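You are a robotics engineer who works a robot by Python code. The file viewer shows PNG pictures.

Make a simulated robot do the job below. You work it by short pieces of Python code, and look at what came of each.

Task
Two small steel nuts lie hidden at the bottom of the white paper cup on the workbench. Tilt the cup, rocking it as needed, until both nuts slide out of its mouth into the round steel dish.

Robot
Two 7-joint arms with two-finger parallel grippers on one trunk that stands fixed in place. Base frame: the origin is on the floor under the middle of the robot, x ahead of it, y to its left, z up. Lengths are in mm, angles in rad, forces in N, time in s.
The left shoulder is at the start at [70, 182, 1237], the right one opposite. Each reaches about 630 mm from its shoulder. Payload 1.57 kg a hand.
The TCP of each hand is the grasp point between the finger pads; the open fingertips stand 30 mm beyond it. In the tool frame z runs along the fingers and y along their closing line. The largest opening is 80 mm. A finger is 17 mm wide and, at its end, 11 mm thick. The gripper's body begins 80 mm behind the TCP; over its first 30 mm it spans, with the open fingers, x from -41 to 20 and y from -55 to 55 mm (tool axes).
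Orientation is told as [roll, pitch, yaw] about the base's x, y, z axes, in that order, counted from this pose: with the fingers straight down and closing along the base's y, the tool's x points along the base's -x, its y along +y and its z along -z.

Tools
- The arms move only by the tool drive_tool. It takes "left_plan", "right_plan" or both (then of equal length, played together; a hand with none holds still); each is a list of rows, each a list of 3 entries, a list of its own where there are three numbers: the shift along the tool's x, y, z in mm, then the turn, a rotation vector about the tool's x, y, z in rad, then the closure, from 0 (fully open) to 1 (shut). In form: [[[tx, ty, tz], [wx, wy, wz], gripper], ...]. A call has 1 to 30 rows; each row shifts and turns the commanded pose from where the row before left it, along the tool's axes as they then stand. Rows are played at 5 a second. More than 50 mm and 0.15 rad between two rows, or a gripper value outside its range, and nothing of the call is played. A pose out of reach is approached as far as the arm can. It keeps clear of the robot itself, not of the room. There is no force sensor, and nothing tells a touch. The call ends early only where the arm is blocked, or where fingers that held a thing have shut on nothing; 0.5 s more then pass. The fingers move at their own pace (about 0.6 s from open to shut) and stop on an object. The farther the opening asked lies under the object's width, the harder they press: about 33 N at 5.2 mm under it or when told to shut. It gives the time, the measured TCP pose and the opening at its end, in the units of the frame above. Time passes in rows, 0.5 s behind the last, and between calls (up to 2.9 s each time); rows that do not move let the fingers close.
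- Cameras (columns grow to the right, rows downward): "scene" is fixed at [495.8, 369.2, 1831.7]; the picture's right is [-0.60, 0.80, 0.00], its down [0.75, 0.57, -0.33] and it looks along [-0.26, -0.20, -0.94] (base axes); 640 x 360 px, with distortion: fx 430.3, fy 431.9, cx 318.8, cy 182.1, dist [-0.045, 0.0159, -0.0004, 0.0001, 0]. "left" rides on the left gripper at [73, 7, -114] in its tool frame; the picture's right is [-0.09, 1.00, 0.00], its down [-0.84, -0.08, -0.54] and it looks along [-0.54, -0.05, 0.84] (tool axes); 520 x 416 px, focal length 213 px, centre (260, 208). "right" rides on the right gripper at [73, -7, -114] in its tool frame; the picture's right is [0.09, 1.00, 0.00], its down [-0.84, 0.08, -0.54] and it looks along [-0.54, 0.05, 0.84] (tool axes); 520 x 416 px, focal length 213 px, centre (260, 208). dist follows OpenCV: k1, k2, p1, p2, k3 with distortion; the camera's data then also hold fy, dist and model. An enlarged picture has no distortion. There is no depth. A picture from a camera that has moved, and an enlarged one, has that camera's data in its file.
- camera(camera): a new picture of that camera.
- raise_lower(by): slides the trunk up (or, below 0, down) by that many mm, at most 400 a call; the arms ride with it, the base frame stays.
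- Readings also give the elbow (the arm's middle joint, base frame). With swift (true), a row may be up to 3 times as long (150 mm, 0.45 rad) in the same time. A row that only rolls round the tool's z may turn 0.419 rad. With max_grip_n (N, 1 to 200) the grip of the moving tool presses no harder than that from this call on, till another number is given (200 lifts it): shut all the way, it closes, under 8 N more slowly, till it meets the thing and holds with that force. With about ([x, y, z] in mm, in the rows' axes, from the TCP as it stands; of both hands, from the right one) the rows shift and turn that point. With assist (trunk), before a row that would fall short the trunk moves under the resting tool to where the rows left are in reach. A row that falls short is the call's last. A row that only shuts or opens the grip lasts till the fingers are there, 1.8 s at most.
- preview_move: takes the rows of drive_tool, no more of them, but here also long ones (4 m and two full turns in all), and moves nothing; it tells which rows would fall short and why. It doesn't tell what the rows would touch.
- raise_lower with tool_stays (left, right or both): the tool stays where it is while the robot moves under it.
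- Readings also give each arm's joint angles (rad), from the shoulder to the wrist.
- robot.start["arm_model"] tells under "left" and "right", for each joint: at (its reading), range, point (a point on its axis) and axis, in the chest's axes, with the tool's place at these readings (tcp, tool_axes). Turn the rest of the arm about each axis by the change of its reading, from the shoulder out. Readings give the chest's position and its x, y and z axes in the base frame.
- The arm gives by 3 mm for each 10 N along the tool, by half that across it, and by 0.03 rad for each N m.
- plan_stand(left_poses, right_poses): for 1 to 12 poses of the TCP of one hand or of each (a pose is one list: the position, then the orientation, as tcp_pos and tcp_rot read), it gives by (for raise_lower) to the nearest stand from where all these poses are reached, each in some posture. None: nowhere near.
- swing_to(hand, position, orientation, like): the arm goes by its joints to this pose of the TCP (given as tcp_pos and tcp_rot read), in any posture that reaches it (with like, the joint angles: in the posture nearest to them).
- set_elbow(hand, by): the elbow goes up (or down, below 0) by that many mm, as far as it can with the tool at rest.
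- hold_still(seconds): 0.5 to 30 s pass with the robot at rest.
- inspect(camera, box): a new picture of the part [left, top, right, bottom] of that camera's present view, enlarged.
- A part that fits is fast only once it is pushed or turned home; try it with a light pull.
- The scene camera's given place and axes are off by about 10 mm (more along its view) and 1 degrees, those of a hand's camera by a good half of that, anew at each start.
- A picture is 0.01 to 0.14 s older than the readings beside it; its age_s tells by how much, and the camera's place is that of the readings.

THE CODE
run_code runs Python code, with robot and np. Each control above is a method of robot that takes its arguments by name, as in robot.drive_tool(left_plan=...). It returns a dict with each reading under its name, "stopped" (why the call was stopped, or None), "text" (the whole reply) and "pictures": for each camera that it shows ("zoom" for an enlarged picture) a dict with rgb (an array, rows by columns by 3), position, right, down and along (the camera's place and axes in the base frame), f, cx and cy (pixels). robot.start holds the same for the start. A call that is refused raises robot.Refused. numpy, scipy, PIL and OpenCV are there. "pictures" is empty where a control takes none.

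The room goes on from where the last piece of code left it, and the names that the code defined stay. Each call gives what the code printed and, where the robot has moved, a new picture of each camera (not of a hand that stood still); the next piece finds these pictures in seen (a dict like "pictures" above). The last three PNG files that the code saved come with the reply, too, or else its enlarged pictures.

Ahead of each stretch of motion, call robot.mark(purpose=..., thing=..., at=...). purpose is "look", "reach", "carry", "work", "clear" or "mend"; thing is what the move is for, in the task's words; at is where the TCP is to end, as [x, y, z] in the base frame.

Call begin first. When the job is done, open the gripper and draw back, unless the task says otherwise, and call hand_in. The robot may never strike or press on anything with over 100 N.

Request:
begin()

```text
The code runs in /workdir/runs/start0.
t: 0.0
left_tcp_pos: [266.8, 282.1, 1262.3]
left_tcp_rot: [-0.002, 0.001, 0.001]
left_finger_gap: 80.1
left_joint angles: [0.045, 2.351, 0.417, 1.63, 2.423, -1.862, 0.349]
left_elbow: [79.9, 331.8, 1399.2]
right_tcp_pos: [225.1, 41.7, 1282.2]
right_tcp_rot: [0.001, -0.001, 0.0]
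right_finger_gap: 80.0
right_joint angles: [2.454, -0.075, -1.354, 1.213, -0.738, 1.922, -1.595]
right_elbow: [202.5, -144.7, 1408.3]
trunk travel left (down, up): [-875.0, 65.0]
chest position: [1.7, 1.3, 1238.8]
chest axes: [[1.0, 0.0004, -0.0016], [-0.0004, 1.0, -0.0017], [0.0016, 0.0017, 1.0]]
at 0 s; pictures: scene, right, left
```

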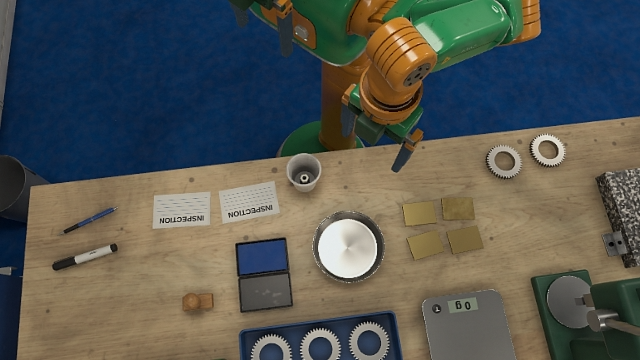

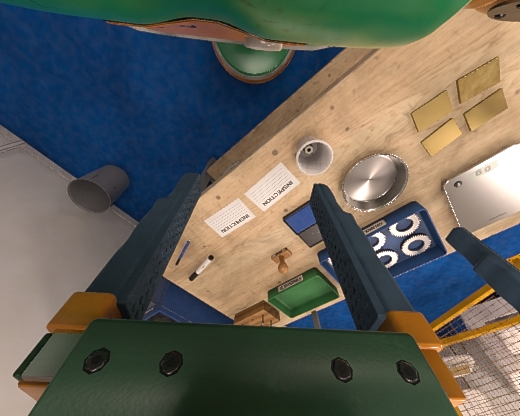

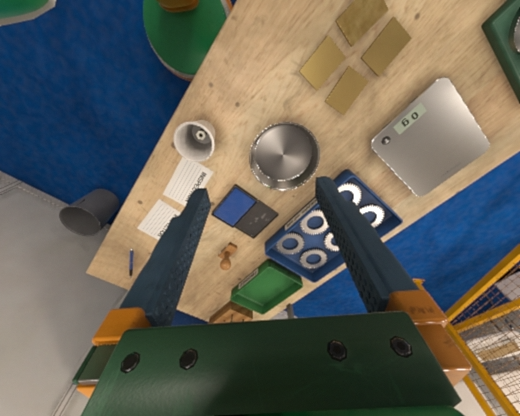

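```python
print(robot.start.keys())
for k,v in robot.start.items():
    if k not in('pictures',): print(k, v)
for c,p in robot.start['pictures'].items():
    print(c,{k:v for k,v in p.items() if k!='rgb'})
from PIL import Image
z1=robot.inspect(camera='scene',box=[270,140,340,205])
z2=robot.inspect(camera='left',box=[160,105,230,175])
z3=robot.inspect(camera='right',box=[280,122,350,192])
for i,z in enumerate([z1,z2,z3]):
    p=z['pictures']['zoom']
    print({k:v for k,v in p.items() if k!='rgb'},p['rgb'].shape)
    Image.fromarray(p['rgb']).save(f'z{i}.png')
```

```text
dict_keys(['stopped', 'text', 't', 'left_tcp_pos', 'left_tcp_rot', 'left_finger_gap', 'left_joint angles', 'left_elbow', 'right_tcp_pos', 'right_tcp_rot', 'right_finger_gap', 'right_joint angles', 'right_elbow', 'trunk travel left (down, up)', 'chest position', 'chest axes', 'pictures', 'arm_model'])
stopped None
text t: 0.0
left_tcp_pos: [266.8, 282.1, 1262.3]
left_tcp_rot: [-0.002, 0.001, 0.001]
left_finger_gap: 80.1
left_joint angles: [0.045, 2.351, 0.417, 1.63, 2.423, -1.862, 0.349]
left_elbow: [79.9, 331.8, 1399.2]
right_tcp_pos: [225.1, 41.7, 1282.2]
right_tcp_rot: [0.001, -0.001, 0.0]
right_finger_gap: 80.0
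right_joint angles: [2.454, -0.075, -1.354, 1.213, -0.738, 1.922, -1.595]
right_elbow: [202.5, -144.7, 1408.3]
trunk travel left (down, up): [-875.0, 65.0]
chest position: [1.7, 1.3, 1238.8]
chest axes: [[1.0, 0.0004, -0.0016], [-0.0004, 1.0, -0.0017], [0.0016, 0.0017, 1.0]]
t 0.0
left_tcp_pos [266.8, 282.1, 1262.3]
left_tcp_rot [-0.002, 0.001, 0.001]
left_finger_gap 80.1
left_joint angles [0.045, 2.351, 0.417, 1.63, 2.423, -1.862, 0.349]
left_elbow [79.9, 331.8, 1399.2]
right_tcp_pos [225.1, 41.7, 1282.2]
right_tcp_rot [0.001, -0.001, 0.0]
right_finger_gap 80.0
right_joint angles [2.454, -0.075, -1.354, 1.213, -0.738, 1.922, -1.595]
right_elbow [202.5, -144.7, 1408.3]
trunk travel left (down, up) [-875.0, 65.0]
chest position [1.7, 1.3, 1238.8]
chest axes [[1.0, 0.0004, -0.0016], [-0.0004, 1.0, -0.0017], [0.0016, 0.0017, 1.0]]
arm_model {'left': {'at': [0.04538, 2.35078, 0.41748, 1.63031, 2.42199, -1.86157, 0.34854], 'range': [[-1.15192, 2.96706], [-0.40143, 2.56563], [-2.56563, 2.56563], [0.03491, 2.51327], [-2.86234, 2.86234], [-2.00713, 2.00713], [-3.00197, 3.00197]], 'point': [[68.1, 127.7, 0.1], [68.1, 180.0, 0.2], [65.9, 226.5, 46.3], [81.0, 328.6, 161.3], [139.5, 322.9, 196.0], [262.9, 278.0, 235.5], [263.0, 278.2, 180.5]], 'axis': [[0.0, -1.0, -0.0017], [0.9989, -0.0001, 0.0469], [0.033, -0.7097, -0.7037], [0.4354, 0.644, -0.629], [-0.9, 0.3274, -0.2879], [-0.341, -0.94, -0.0028], [-0.0021, -0.0022, 1.0]], 'slides': [False, False, False, False, False, False, False], 'tcp': [263.4, 278.5, 25.5], 'tool_axes': [[-1.0, -0.0006, -0.0021], [-0.0006, 1.0, 0.0022], [0.0021, 0.0022, -1.0]]}, 'right': {'at': [2.45481, -0.07487, -1.3542, 1.21283, -0.73897, 1.92161, -1.59523], 'range': [[-1.15192, 2.96706], [-0.40143, 2.56563], [-2.56563, 2.56563], [0.03491, 2.51327], [-2.86234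, 2.86234], [-2.00713, 2.00713], [-3.00197, 3.00197]], 'point': [[68.1, -131.9, -0.3], [68.1, -184.1, -0.4], [109.4, -179.3, 50.2], [201.2, -146.2, 170.1], [217.5, -91.8, 208.0], [220.5, 36.7, 255.5], [220.6, 36.9, 200.5]], 'axis': [[0.0, -1.0, -0.0017], [0.7742, 0.0011, -0.6329], [0.6311, 0.0735, 0.7722], [-0.746, -0.2153, 0.6302], [0.022, 0.9378, 0.3464], [-0.9997, 0.0242, -0.0022], [0.0023, 0.0029, -1.0]], 'slides': [False, False, False, False, False, False, False], 'tcp': [221.0, 37.3, 45.5], 'tool_axes': [[-1.0, -0.0002, -0.0023], [-0.0002, 1.0, 0.0029], [0.0023, 0.0029, -1.0]]}}
scene {'position': array([ 495.8,  369.2, 1831.7]), 'right': array([-0.6047,  0.7964,  0.    ]), 'down': array([ 0.7519,  0.5709, -0.3297]), 'along': array([-0.2626, -0.1994, -0.9441]), 'f': 430.3, 'cx': 318.8, 'cy': 182.1, 'fy': 431.9, 'dist': array([-0.045 ,  0.0159, -0.0004,  0.0001,  0.    ]), 'model': 'radial', 'age_s': 0.05}
right {'position': array([ 151.3,   33.8, 1396.7]), 'right': array([-9.300e-02,  9.957e-01,  7.000e-04]), 'down': array([0.8374, 0.0778, 0.5411]), 'along': array([ 0.5387,  0.0508, -0.8409]), 'f': 213.4, 'cx': 260.0, 'cy': 208.0, 'age_s': 0.029}
left {'position': array([ 194.9,  291.1, 1375. ]), 'right': array([ 0.0892,  0.996 , -0.0023]), 'down': array([ 0.8379, -0.0737,  0.5408]), 'along': array([ 0.5384, -0.0501, -0.8411]), 'f': 213.4, 'cx': 260.0, 'cy': 208.0, 'age_s': 0.044}
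{'position': array([ 495.8,  369.2, 1831.7]), 'right': array([-0.6047,  0.7964,  0.    ]), 'down': array([ 0.7519,  0.5709, -0.3297]), 'along': array([-0.2626, -0.1994, -0.9441]), 'f': 2377.7, 'cx': 396.4, 'cy': 232.1, 'age_s': 0.05} (358, 640, 3)
{'position': array([ 194.9,  291.1, 1375. ]), 'right': array([ 0.0892,  0.996 , -0.0023]), 'down': array([ 0.8379, -0.0737,  0.5408]), 'along': array([ 0.5384, -0.0501, -0.8411]), 'f': 1268.1, 'cx': 646.3, 'cy': 612.1, 'age_s': 0.044} (416, 520, 3)
{'position': array([ 151.3,   33.8, 1396.7]), 'right': array([-9.300e-02,  9.957e-01,  7.000e-04]), 'down': array([0.8374, 0.0778, 0.5411]), 'along': array([ 0.5387,  0.0508, -0.8409]), 'f': 1268.1, 'cx': -66.9, 'cy': 511.1, 'age_s': 0.029} (416, 520, 3)
at 0 s; pictures: z0.png, z1.png, z2.png
```

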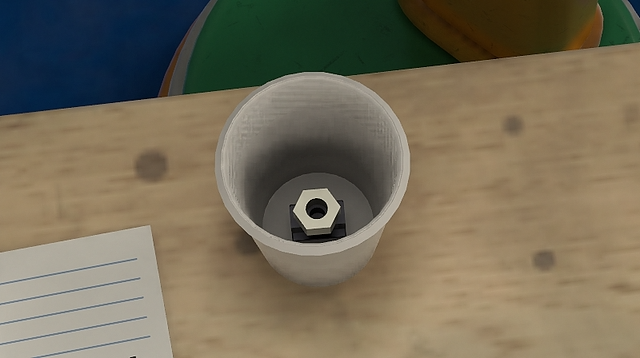

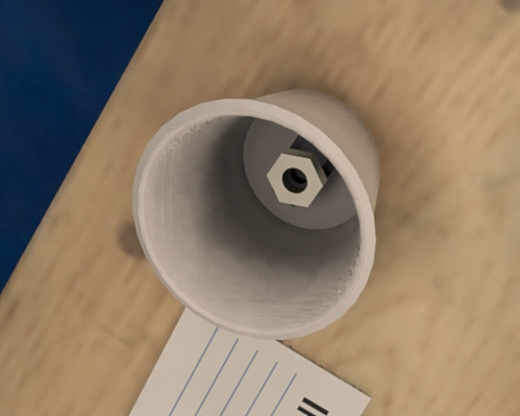

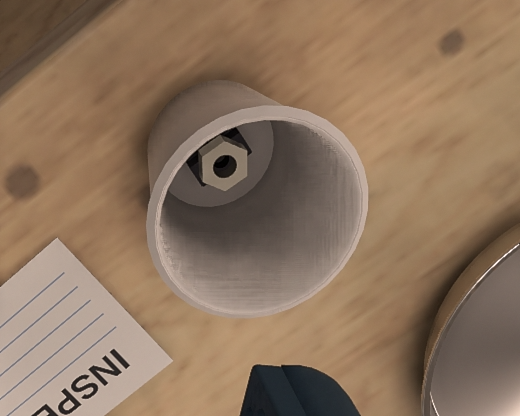

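```python
import cv2
Z={'cs':z1['pictures']['zoom'],'cl':z2['pictures']['zoom'],'cr':z3['pictures']['zoom']}
Z['ds']=robot.inspect(camera='scene',box=[300,200,400,295])['pictures']['zoom']
Z['dl']=robot.inspect(camera='left',box=[235,110,335,200])['pictures']['zoom']
Z['dr']=robot.inspect(camera='right',box=[325,135,425,225])['pictures']['zoom']
for i,k in enumerate(['ds','dl','dr']):
    p=Z[k]
    print({k:v for k,v in p.items() if k!='rgb'},p['rgb'].shape)
    Image.fromarray(p['rgb']).save(f'z{i}.png')
```

```text
{'position': array([ 495.8,  369.2, 1831.7]), 'right': array([-0.6047,  0.7964,  0.    ]), 'down': array([ 0.7519,  0.5709, -0.3297]), 'along': array([-0.2626, -0.1994, -0.9441]), 'f': 1619.8, 'cx': 201.9, 'cy': -67.3, 'age_s': 0.05} (358, 640, 3)
{'position': array([ 194.9,  291.1, 1375. ]), 'right': array([ 0.0892,  0.996 , -0.0023]), 'down': array([ 0.8379, -0.0737,  0.5408]), 'along': array([ 0.5384, -0.0501, -0.8411]), 'f': 986.3, 'cx': 144.4, 'cy': 453.0, 'age_s': 0.044} (416, 520, 3)
{'position': array([ 151.3,   33.8, 1396.7]), 'right': array([-9.300e-02,  9.957e-01,  7.000e-04]), 'down': array([0.8374, 0.0778, 0.5411]), 'along': array([ 0.5387,  0.0508, -0.8409]), 'f': 986.3, 'cx': -271.6, 'cy': 337.4, 'age_s': 0.029} (416, 520, 3)
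at 0 s; pictures: z0.png, z1.png, z2.png
```

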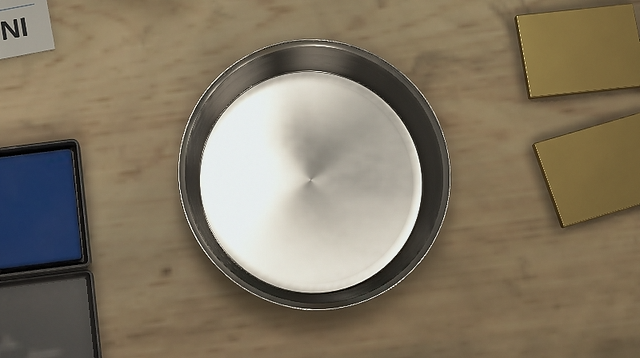

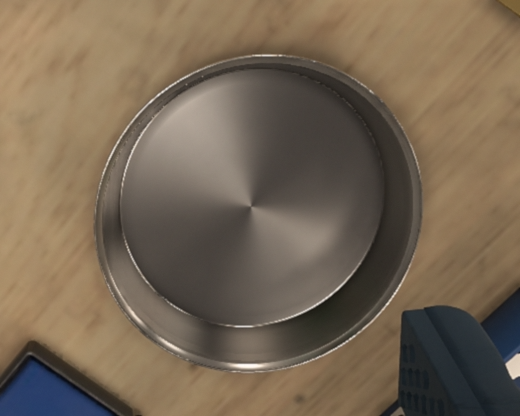

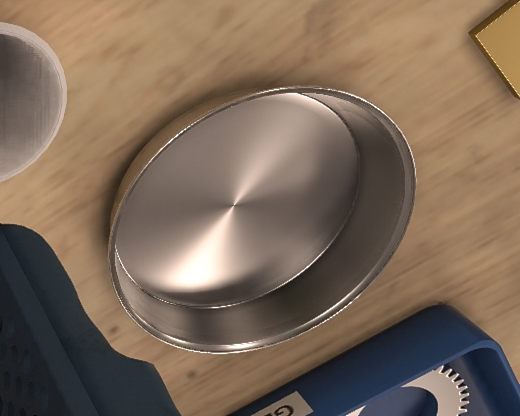

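```python
from scipy.optimize import least_squares
from scipy.spatial.transform import Rotation as Rot, Slerp
def ray(p,u,v):
    if 'dist' in p:
        K=np.array([[p['f'],0,p['cx']],[0,p['fy'],p['cy']],[0,0,1]])
        x,y=cv2.undistortPoints(np.array([[[u,v]]],float),K,np.array(p['dist']))[0,0]
    else:
        x=(u-p['cx'])/p['f']; y=(v-p['cy'])/p['f']
    d=p['along']+x*p['right']+y*p['down']
    return np.array(p['position'],float),d/np.linalg.norm(d)
def tri(obs):
    A=np.zeros((3,3));b=np.zeros(3);rs=[ray(*o) for o in obs]
    for o,d in rs:
        M=np.eye(3)-np.outer(d,d);A+=M;b+=M@o
    X=np.linalg.solve(A,b)
    return X.round(1),[round(np.linalg.norm(np.cross(X-o,d)),1) for o,d in rs]
def onz(p,u,v,z):
    o,d=ray(p,u,v);return o+d*(z-o[2])/d[2]
def proj(p,X):
    X=np.atleast_2d(X)-p['position']
    x=X@p['right']/(X@p['along']);y=X@p['down']/(X@p['along'])
    if 'dist' in p:
        k1,k2,p1,p2,k3=p['dist'];r2=x*x+y*y;s=1+k1*r2+k2*r2*r2
        x,y=x*s+2*p1*x*y+p2*(r2+2*x*x),y*s+p1*(r2+2*y*y)+2*p2*x*y
    return np.c_[p['cx']+p['f']*x,p['cy']+p.get('fy',p['f'])*y]
print('dish c',tri([(Z['ds'],310,180),(Z['dl'],251.5,206.5),(Z['dr'],233.5,205.5)]))
print('dish c hands',tri([(Z['dl'],251.5,206.5),(Z['dr'],233.5,205.5)]))
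print('nut',tri([(Z['cs'],316.5,208.5),(Z['cl'],294,180),(Z['cr'],224.5,166.5)]))
print('nut hands',tri([(Z['cl'],294,180),(Z['cr'],224.5,166.5)]))
print('card corner',tri([(Z['cs'],150,226),(Z['cr'],57,238)]))
print('knot',tri([(Z['cs'],151,166),(Z['cr'],21,181),(Z['cl'],133,240)]))
def fitcirc(obs,x0):
    def res(x):
        r=[]
        for p,pts in obs:
            for u,v in pts:
                P=onz(p,u,v,x[2]); r.append(np.hypot(P[0]-x[0],P[1]-x[1])-x[3])
        return r
    s=least_squares(res,x0);return s.x.round(1),np.std(s.fun).round(2)
cup_obs=[(Z['cs'],[(216,163),(410,162),(315,72),(313,256),(243,99),(385,101),(242,225),(384,225)]),
(Z['cl'],[(133,208),(376,236),(232,98),(272,338),(167,123),(335,140),(181,303),(350,304)]),
(Z['cr'],[(147,225),(368,197),(275,105),(243,317),(190,136),(340,130),(172,289),(335,275)])]
print('cup rim',fitcirc(cup_obs,[200,100,950,35]),fitcirc(cup_obs[1:],[200,100,950,35]))
dish_obs=[(Z['ds'],[(178,175),(451,175),(314,39),(314,310)]),
(Z['dl'],[(94,228),(423,205),(270,54),(250,373)]),
(Z['dr'],[(108,255),(416,180),(305,86),(218,353)])]
print('dish rim',fitcirc(dish_obs,[300,200,900,70]),fitcirc(dish_obs[1:],[300,200,900,70]))
```

```text
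dish c (array([337. , 316.2, 946.8]), [np.float64(8.5), np.float64(10.2), np.float64(10.1)])
dish c hands (array([355.1, 327.7, 909.3]), [np.float64(1.3), np.float64(1.3)])
nut (array([277.4, 157.8, 963.1]), [np.float64(11.9), np.float64(15.1), np.float64(10.3)])
nut hands (array([293.3, 158. , 921.4]), [np.float64(2.5), np.float64(2.5)])
card corner (array([310.5,  99.6, 950.2]), [np.float64(5.8), np.float64(5.8)])
knot (array([296.9,  89.7, 940.6]), [np.float64(11.9), np.float64(9.6), np.float64(16.4)])
cup rim (array([ 276.8,  157.7, 1013.8,   35.9]), np.float64(9.19)) (array([293.4, 158.6, 975.4,  37.6]), np.float64(1.93))
dish rim (array([337.3, 316.1, 973.7,  71.1]), np.float64(7.23)) (array([354.9, 327.8, 939.1,  75.5]), np.float64(1.12))
at 0 s; pictures: none, as the robot has not moved
```

```python
import time
def mosaic(cam,n=3):
    W,H=(640,360) if cam=='scene' else (520,416)
    tiles=[]
    for i in range(n):
        for j in range(n):
            r=robot.inspect(camera=cam,box=[W*j/n,H*i/n,W*(j+1)/n,H*(i+1)/n])
            tiles.append(r['pictures']['zoom'])
    f=tiles[0]['f'];cx=tiles[0]['cx'];cy=tiles[0]['cy']
    out=np.zeros((H*n,W*n,3),np.uint8)
    for t in tiles:
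        s=f/t['f']
        M=np.array([[s,0,cx-s*t['cx']],[0,s,cy-s*t['cy']]])
        w=cv2.warpAffine(t['rgb'],M,(W*n,H*n),flags=cv2.INTER_LINEAR,borderMode=cv2.BORDER_REPLICATE)
        m=cv2.warpAffine(np.ones(t['rgb'].shape[:2],np.float32),M,(W*n,H*n))
        m=cv2.dilate(m,np.ones((3,3)))>0.3
        out[m]=w[m]
    p={k:v for k,v in tiles[0].items()};p['rgb']=out
    return p
t0=time.time()
M0={c:mosaic(c,4) for c in ['scene','left','right']}
print(time.time()-t0)
for c in M0:
    print(c,M0[c]['f'],M0[c]['cx'],M0[c]['cy'],M0[c]['rgb'].shape)
    Image.fromarray(M0[c]['rgb']).save(f'm_{c}.png')
```

```text
22.065836906433105
scene 1649.2 1253.1 712.5 (1440, 2560, 3)
left 853.5 1040.0 832.0 (1664, 2080, 3)
right 853.5 1040.0 832.0 (1664, 2080, 3)
at 0 s; pictures: none, as the robot has not moved
```

View /workdir/runs/start0/m_scene.png

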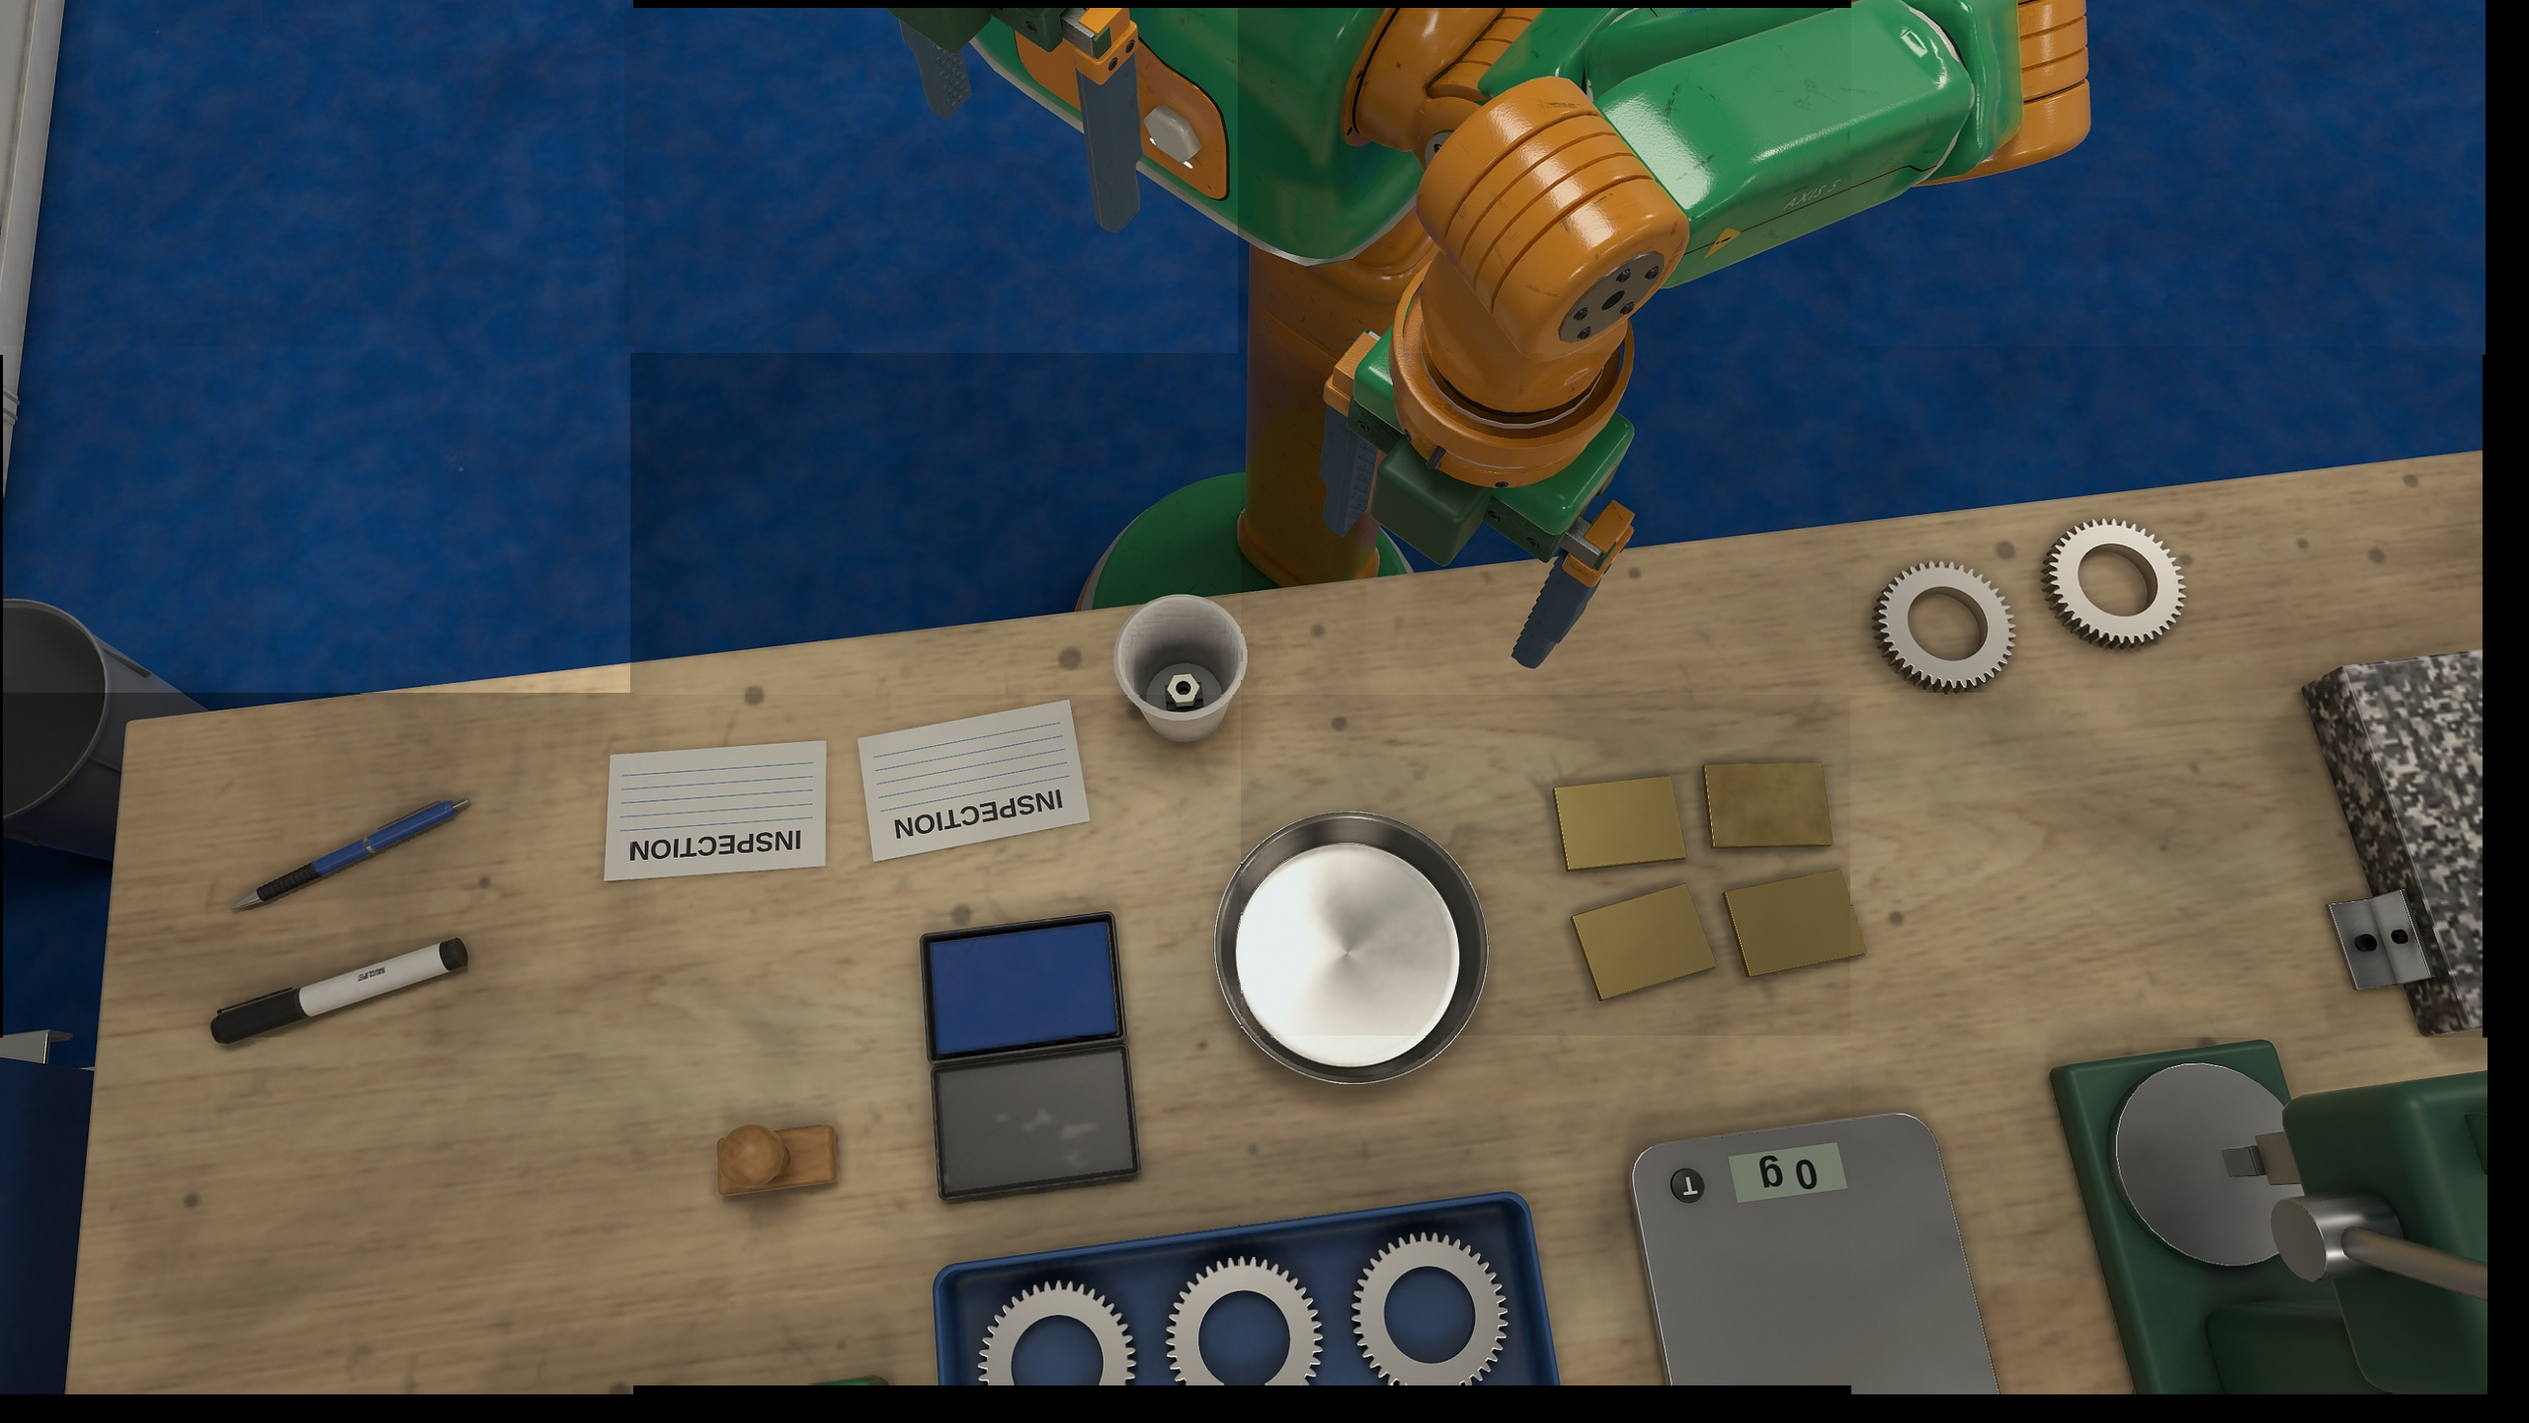

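View /workdir/runs/start0/m_left.png

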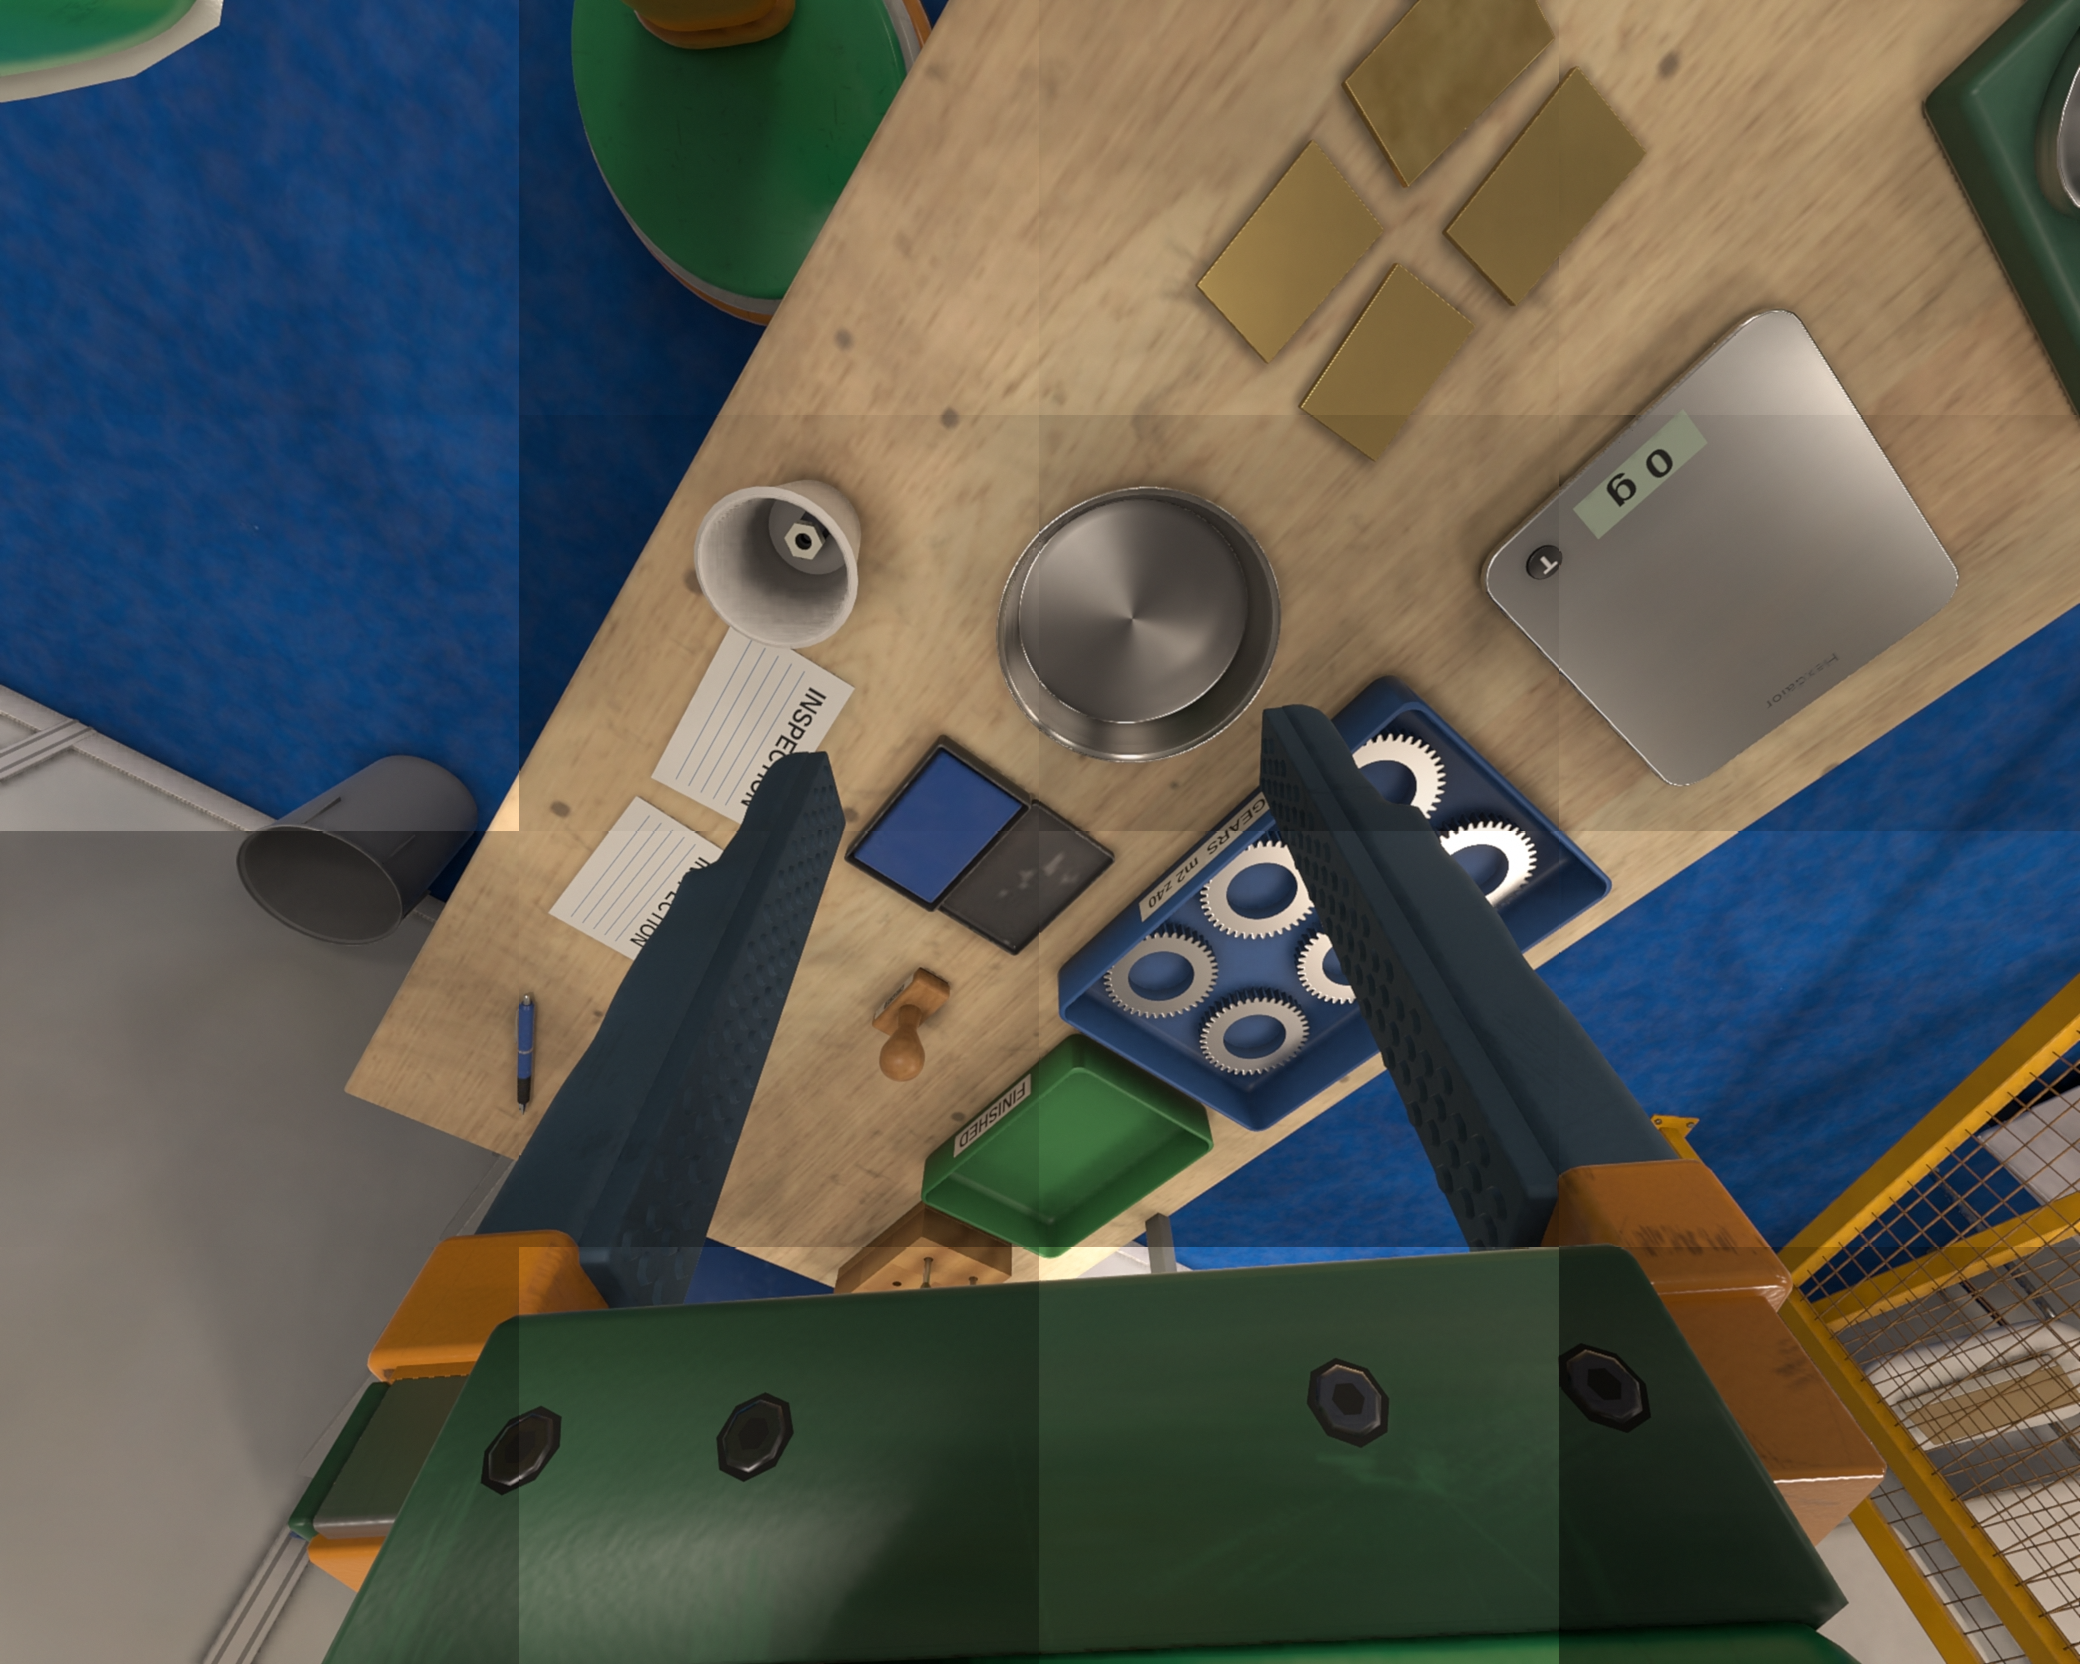

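```python
GX=(0,750);GY=(-200,700);GS=0.6
def rect(p,z):
    xs=np.arange(GX[0],GX[1],GS);ys=np.arange(GY[0],GY[1],GS)
    X,Y=np.meshgrid(xs,ys,indexing='ij')
    P=np.c_[X.ravel(),Y.ravel(),np.full(X.size,z)]
    uv=proj(p,P); uv[((P-p['position'])@p['along'])<10]=-10
    uv=uv.reshape(X.shape+(2,)).astype(np.float32)
    return cv2.remap(p['rgb'],uv[...,0]-0.5,uv[...,1]-0.5,cv2.INTER_LINEAR)
sift=cv2.SIFT_create(nfeatures=15000,contrastThreshold=0.01)
def feats(p,z):
    im=rect(p,z);g=cv2.cvtColor(im,cv2.COLOR_RGB2GRAY)
    g=cv2.createCLAHE(3,(12,12)).apply(g)
    k,d=sift.detectAndCompute(g,None)
    xy=np.array([[GX[0]+q.pt[1]*GS,GY[0]+q.pt[0]*GS,z] for q in k])
    return xy,d,proj(p,xy),im
def match(a,b,th=0.8,far=50):
    m=cv2.BFMatcher().knnMatch(a[1],b[1],k=2)
    g=[(x.queryIdx,x.trainIdx) for x,y in m if x.distance<0.8*y.distance and np.linalg.norm(a[0][x.queryIdx]-b[0][x.trainIdx])<far]
    g=np.array(g)
    H,inl=cv2.findHomography(a[0][g[:,0],:2],b[0][g[:,1],:2],cv2.RANSAC,th)
    g=g[inl.ravel()>0]
    return a[2][g[:,0]],b[2][g[:,1]]
F0={c:feats(M0[c],907) for c in M0}
MM={}
for a,b in [('scene','left'),('scene','right'),('left','right')]:
    MM[a,b]=match(F0[a],F0[b]);print(a,b,len(MM[a,b][0]))
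def corr(p,x):
    R=np.c_[p['right'],p['down'],p['along']]
    R2=R@Rot.from_rotvec(x[3:6]).as_matrix()
    q=dict(p);q['position']=p['position']+R@x[:3];q['right'],q['down'],q['along']=R2.T
    return q
def onzv(p,uv,z):
    d=p['along']+((uv[:,:1]-p['cx'])/p['f'])*p['right']+((uv[:,1:]-p['cy'])/p['f'])*p['down']
    return p['position']+d*((z-p['position'][2])/d[:,2:])
idx={'scene':0,'left':6,'right':12}
def res(x):
    C={c:corr(M0[c],x[idx[c]:idx[c]+6]) for c in idx};r=[]
    for (a,b),(ua,ub) in MM.items():
        r.append(((proj(C[b],onzv(C[a],ua,x[18]))-ub)/1.5).ravel())
    r.append(x[:6]/np.array([8,8,14,.012,.012,.012]));r.append(x[6:18]/np.tile([4,4,4,.007,.007,.007],2))
    return np.concatenate(r)
s=least_squares(res,np.r_[np.zeros(18),907],x_scale=np.r_[np.tile([1,1,1,.002,.002,.002],3),1])
np.set_printoptions(suppress=True,precision=4,linewidth=160)
print(s.x,np.std(s.fun));print(np.sqrt(np.diag(np.linalg.inv(s.jac.T@s.jac))))
CAL={c:s.x[idx[c]:idx[c]+6] for c in idx}
cn={'s':'scene','l':'left','r':'right'}
Zc={k:corr(Z[k],CAL[cn[k[1]]]) for k in Z}
print('dish c',tri([(Zc['ds'],310,180),(Zc['dl'],251.5,206.5),(Zc['dr'],233.5,205.5)]))
print('nut',tri([(Zc['cs'],316.5,208.5),(Zc['cl'],294,180),(Zc['cr'],224.5,166.5)]))
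print('cup rim',fitcirc([(Zc[k],o[1]) for k,o in zip(['cs','cl','cr'],cup_obs)],[200,100,950,35]))
print('dish rim',fitcirc([(Zc[k],o[1]) for k,o in zip(['ds','dl','dr'],dish_obs)],[200,100,950,35]))
im=rect(corr(M0['scene'],CAL['scene']),s.x[18]).copy()
for x in range(0,750,100):
    cv2.line(im,(0,int(x/GS)),(2000,int(x/GS)),(255,0,0),1);cv2.putText(im,f'x{x}',(5,int(x/GS)+20),0,.7,(255,255,0),2)
for y in range(-200,700,100):
    cv2.line(im,(int((y+200)/GS),0),(int((y+200)/GS),2000),(255,0,0),1);cv2.putText(im,f'y{y}',(int((y+200)/GS),50),0,.7,(255,255,0),2)
Image.fromarray(im).save('top.png')
```

```text
scene left 900
scene right 1077
left right 782
[ -7.6213  12.4508  -2.4392  -0.0203  -0.0022  -0.0152  -3.4812  -2.5234  -5.2737   0.0007   0.0041   0.012    2.5435   0.4377   2.9489   0.0017   0.0028
  -0.0011 901.6594] 0.3330892865749521
[3.1452 4.1082 8.5637 0.0005 0.0015 0.0042 3.158  2.7788 2.7269 0.0004 0.0024 0.0037 3.4055 2.8874 2.7668 0.0003 0.0024 0.0037 8.1084]
dish c (array([351.3, 327.6, 913.5]), [np.float64(0.4), np.float64(0.2), np.float64(0.2)])
nut (array([288.8, 159.6, 927.7]), [np.float64(0.1), np.float64(0.1), np.float64(0.1)])
cup rim (array([288.5, 159.8, 982. ,  36.9]), np.float64(0.27))
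dish rim (array([351.2, 327.7, 943.2,  74.9]), np.float64(0.14))
at 0 s; pictures: top.png
```

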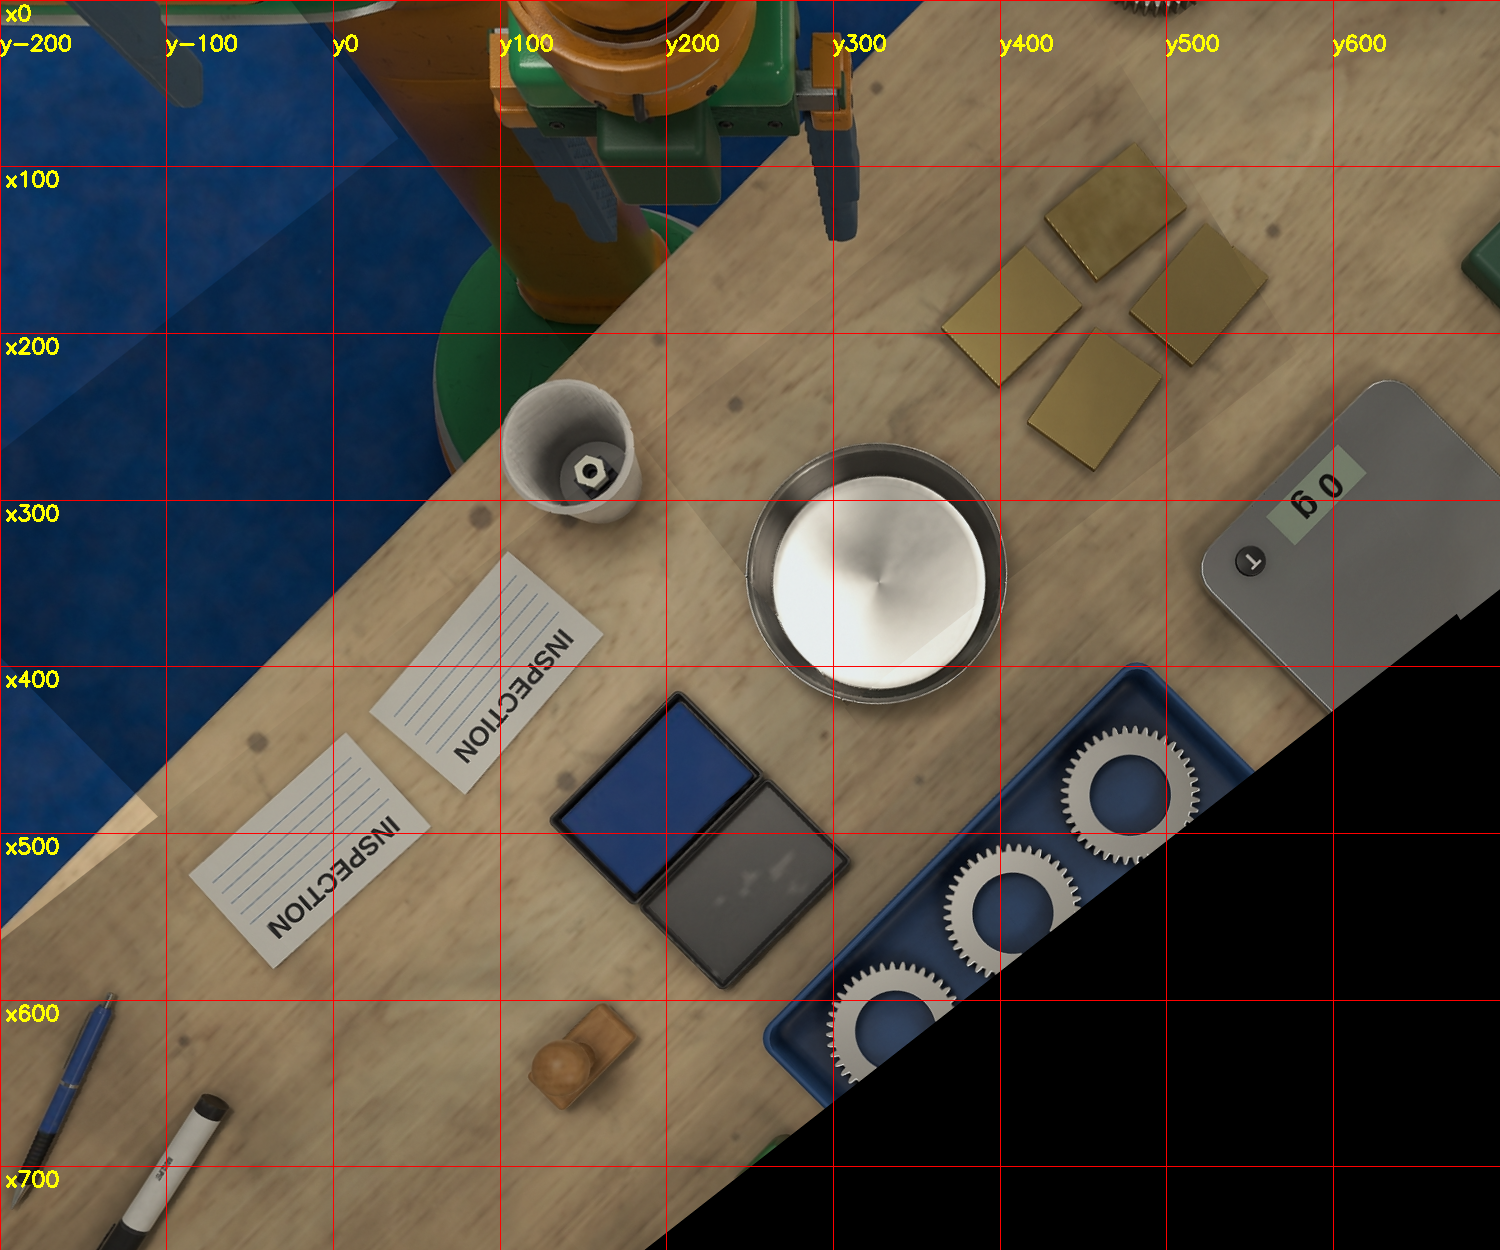

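```python
R0=np.diag([-1.,1,-1])
def Rof(rpy): return Rot.from_euler('xyz',rpy).as_matrix()@R0
def rpyof(R): return Rot.from_matrix(R@R0.T).as_euler('xyz')
d2r=np.pi/180
def side(yaw,al,roll=0):
    y,a=yaw*d2r,al*d2r
    z=np.array([np.cos(a)*np.cos(y),np.cos(a)*np.sin(y),-np.sin(a)])
    x=np.array([np.sin(a)*np.cos(y),np.sin(a)*np.sin(y),np.cos(a)])
    return np.c_[x,np.cross(z,x),z]@Rot.from_rotvec([0,0,roll*d2r]).as_matrix()
def rows_of(p0,R_0,poses,g):
    rows=[];p,R=np.array(p0,float),R_0
    for i,(q,S) in enumerate(poses):
        gi=g[i] if hasattr(g,'__len__') else g
        rows.append([list(map(float,R.T@(q-p))),list(map(float,Rot.from_matrix(R.T@S).as_rotvec())),float(gi)]);p,R=np.array(q,float),S
    return rows
AM=robot.start['arm_model']['left'];CH=np.array(robot.start['chest position']);CA=np.array(robot.start['chest axes']).T
def fk(q,ch=None):
    ch=CH if ch is None else ch
    R=np.eye(3);t=np.zeros(3);pts=[]
    for i in range(7):
        a=np.array(AM['axis'][i]);p=np.array(AM['point'][i]);pts.append(CA@(R@p+t)+ch)
        Ri=Rot.from_rotvec(a/np.linalg.norm(a)*(q[i]-AM['at'][i])).as_matrix()
        t=R@(p-Ri@p)+t;R=R@Ri
    return CA@(R@np.array(AM['tcp'])+t)+ch,CA@R@np.array(AM['tool_axes']).T,np.array(pts)
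P0=np.array(robot.start['left_tcp_pos']);RS=Rof(robot.start['left_tcp_rot'])
cup=np.array([288.6,159.7,902.]);dish=np.array([351.3,327.7,902.])
for yaw in(-55,-40,-20):
  for yaw2,roll in((0,140),(0,-140),(30,140),(30,-140)):
    Rg=side(yaw,18);pg=cup+[0,0,45]
    poses=[(pg-Rg[:,2]*90+[0,0,25],Rg),(pg,Rg),(pg+[0,0,70],Rg),(dish+[0,0,110],side(yaw2,18,roll*0.3)),(dish+[0,0,92],side(yaw2,18,roll))]
    r=robot.preview_move(left_plan=rows_of(P0,RS,poses,0))
    print(yaw,yaw2,roll,r['text'])
print(r.keys())
```

```text
-55 0 140 left hand would fall short: row 2, 3 (row 2: joint 3, 5 at its end (1 is at the shoulder); short by 95.0 mm and 0.0 rad; another posture of the arm reaches the last pose; with assist the robot looks for a place from which the rows are in reach)
-55 0 -140 left hand would fall short: row 2, 3, 4, 5 (row 2: joint 3, 5 at its end (1 is at the shoulder); short by 95.0 mm and 0.0 rad; another posture of the arm reaches the last pose; with assist the robot looks for a place from which the rows are in reach)
-55 30 140 left hand would fall short: row 2, 3, 4 (row 2: joint 3, 5 at its end (1 is at the shoulder); short by 95.0 mm and 0.0 rad; another posture of the arm reaches the last pose; with assist the robot looks for a place from which the rows are in reach)
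-55 30 -140 left hand would fall short: row 2, 3, 4, 5 (row 2: joint 3, 5 at its end (1 is at the shoulder); short by 95.0 mm and 0.0 rad; another posture of the arm reaches the last pose; with assist the robot looks for a place from which the rows are in reach)
-40 0 140 left hand would fall short: row 2, 3, 4, 5 (row 2: joint 2, 3 at its end (1 is at the shoulder); short by 98.0 mm and 0.0 rad; another posture of the arm reaches the last pose; with assist the robot looks for a place from which the rows are in reach)
-40 0 -140 left hand would fall short: row 2, 3, 4, 5 (row 2: joint 2, 3 at its end (1 is at the shoulder); short by 98.0 mm and 0.0 rad; another posture of the arm reaches the last pose; with assist the robot looks for a place from which the rows are in reach)
-40 30 140 left hand would fall short: row 2, 3, 4, 5 (row 2: joint 2, 3 at its end (1 is at the shoulder); short by 98.0 mm and 0.0 rad; another posture of the arm reaches the last pose; with assist the robot looks for a place from which the rows are in reach)
-40 30 -140 left hand would fall short: row 2, 3, 4, 5 (row 2: joint 2, 3 at its end (1 is at the shoulder); short by 98.0 mm and 0.0 rad; another posture of the arm reaches the last pose; with assist the robot looks for a place from which the rows are in reach)
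-20 0 140 left hand would fall short: row 1, 2, 3, 4, 5 (row 1: joint 2, 3, 4, 5 at its end (1 is at the shoulder); short by 30.0 mm and 0.297 rad; another posture of the arm reaches the last pose; with assist the robot looks for a place from which the rows are in reach)
-20 0 -140 left hand would fall short: row 1, 2, 3, 4, 5 (row 1: joint 2, 3, 4, 5 at its end (1 is at the shoulder); short by 30.0 mm and 0.297 rad; another posture of the arm reaches the last pose; with assist the robot looks for a place from which the rows are in reach)
-20 30 140 left hand would fall short: row 1, 2, 3, 4, 5 (row 1: joint 2, 3, 4, 5 at its end (1 is at the shoulder); short by 30.0 mm and 0.297 rad; another posture of the arm reaches the last pose; with assist the robot looks for a place from which the rows are in reach)
-20 30 -140 left hand would fall short: row 1, 2, 3, 4, 5 (row 1: joint 2, 3, 4, 5 at its end (1 is at the shoulder); short by 30.0 mm and 0.297 rad; another posture of the arm reaches the last pose; with assist the robot looks for a place from which the rows are in reach)
dict_keys(['stopped', 'text', 'left hand would fall short', 'pictures'])
at 0 s; pictures: scene
```

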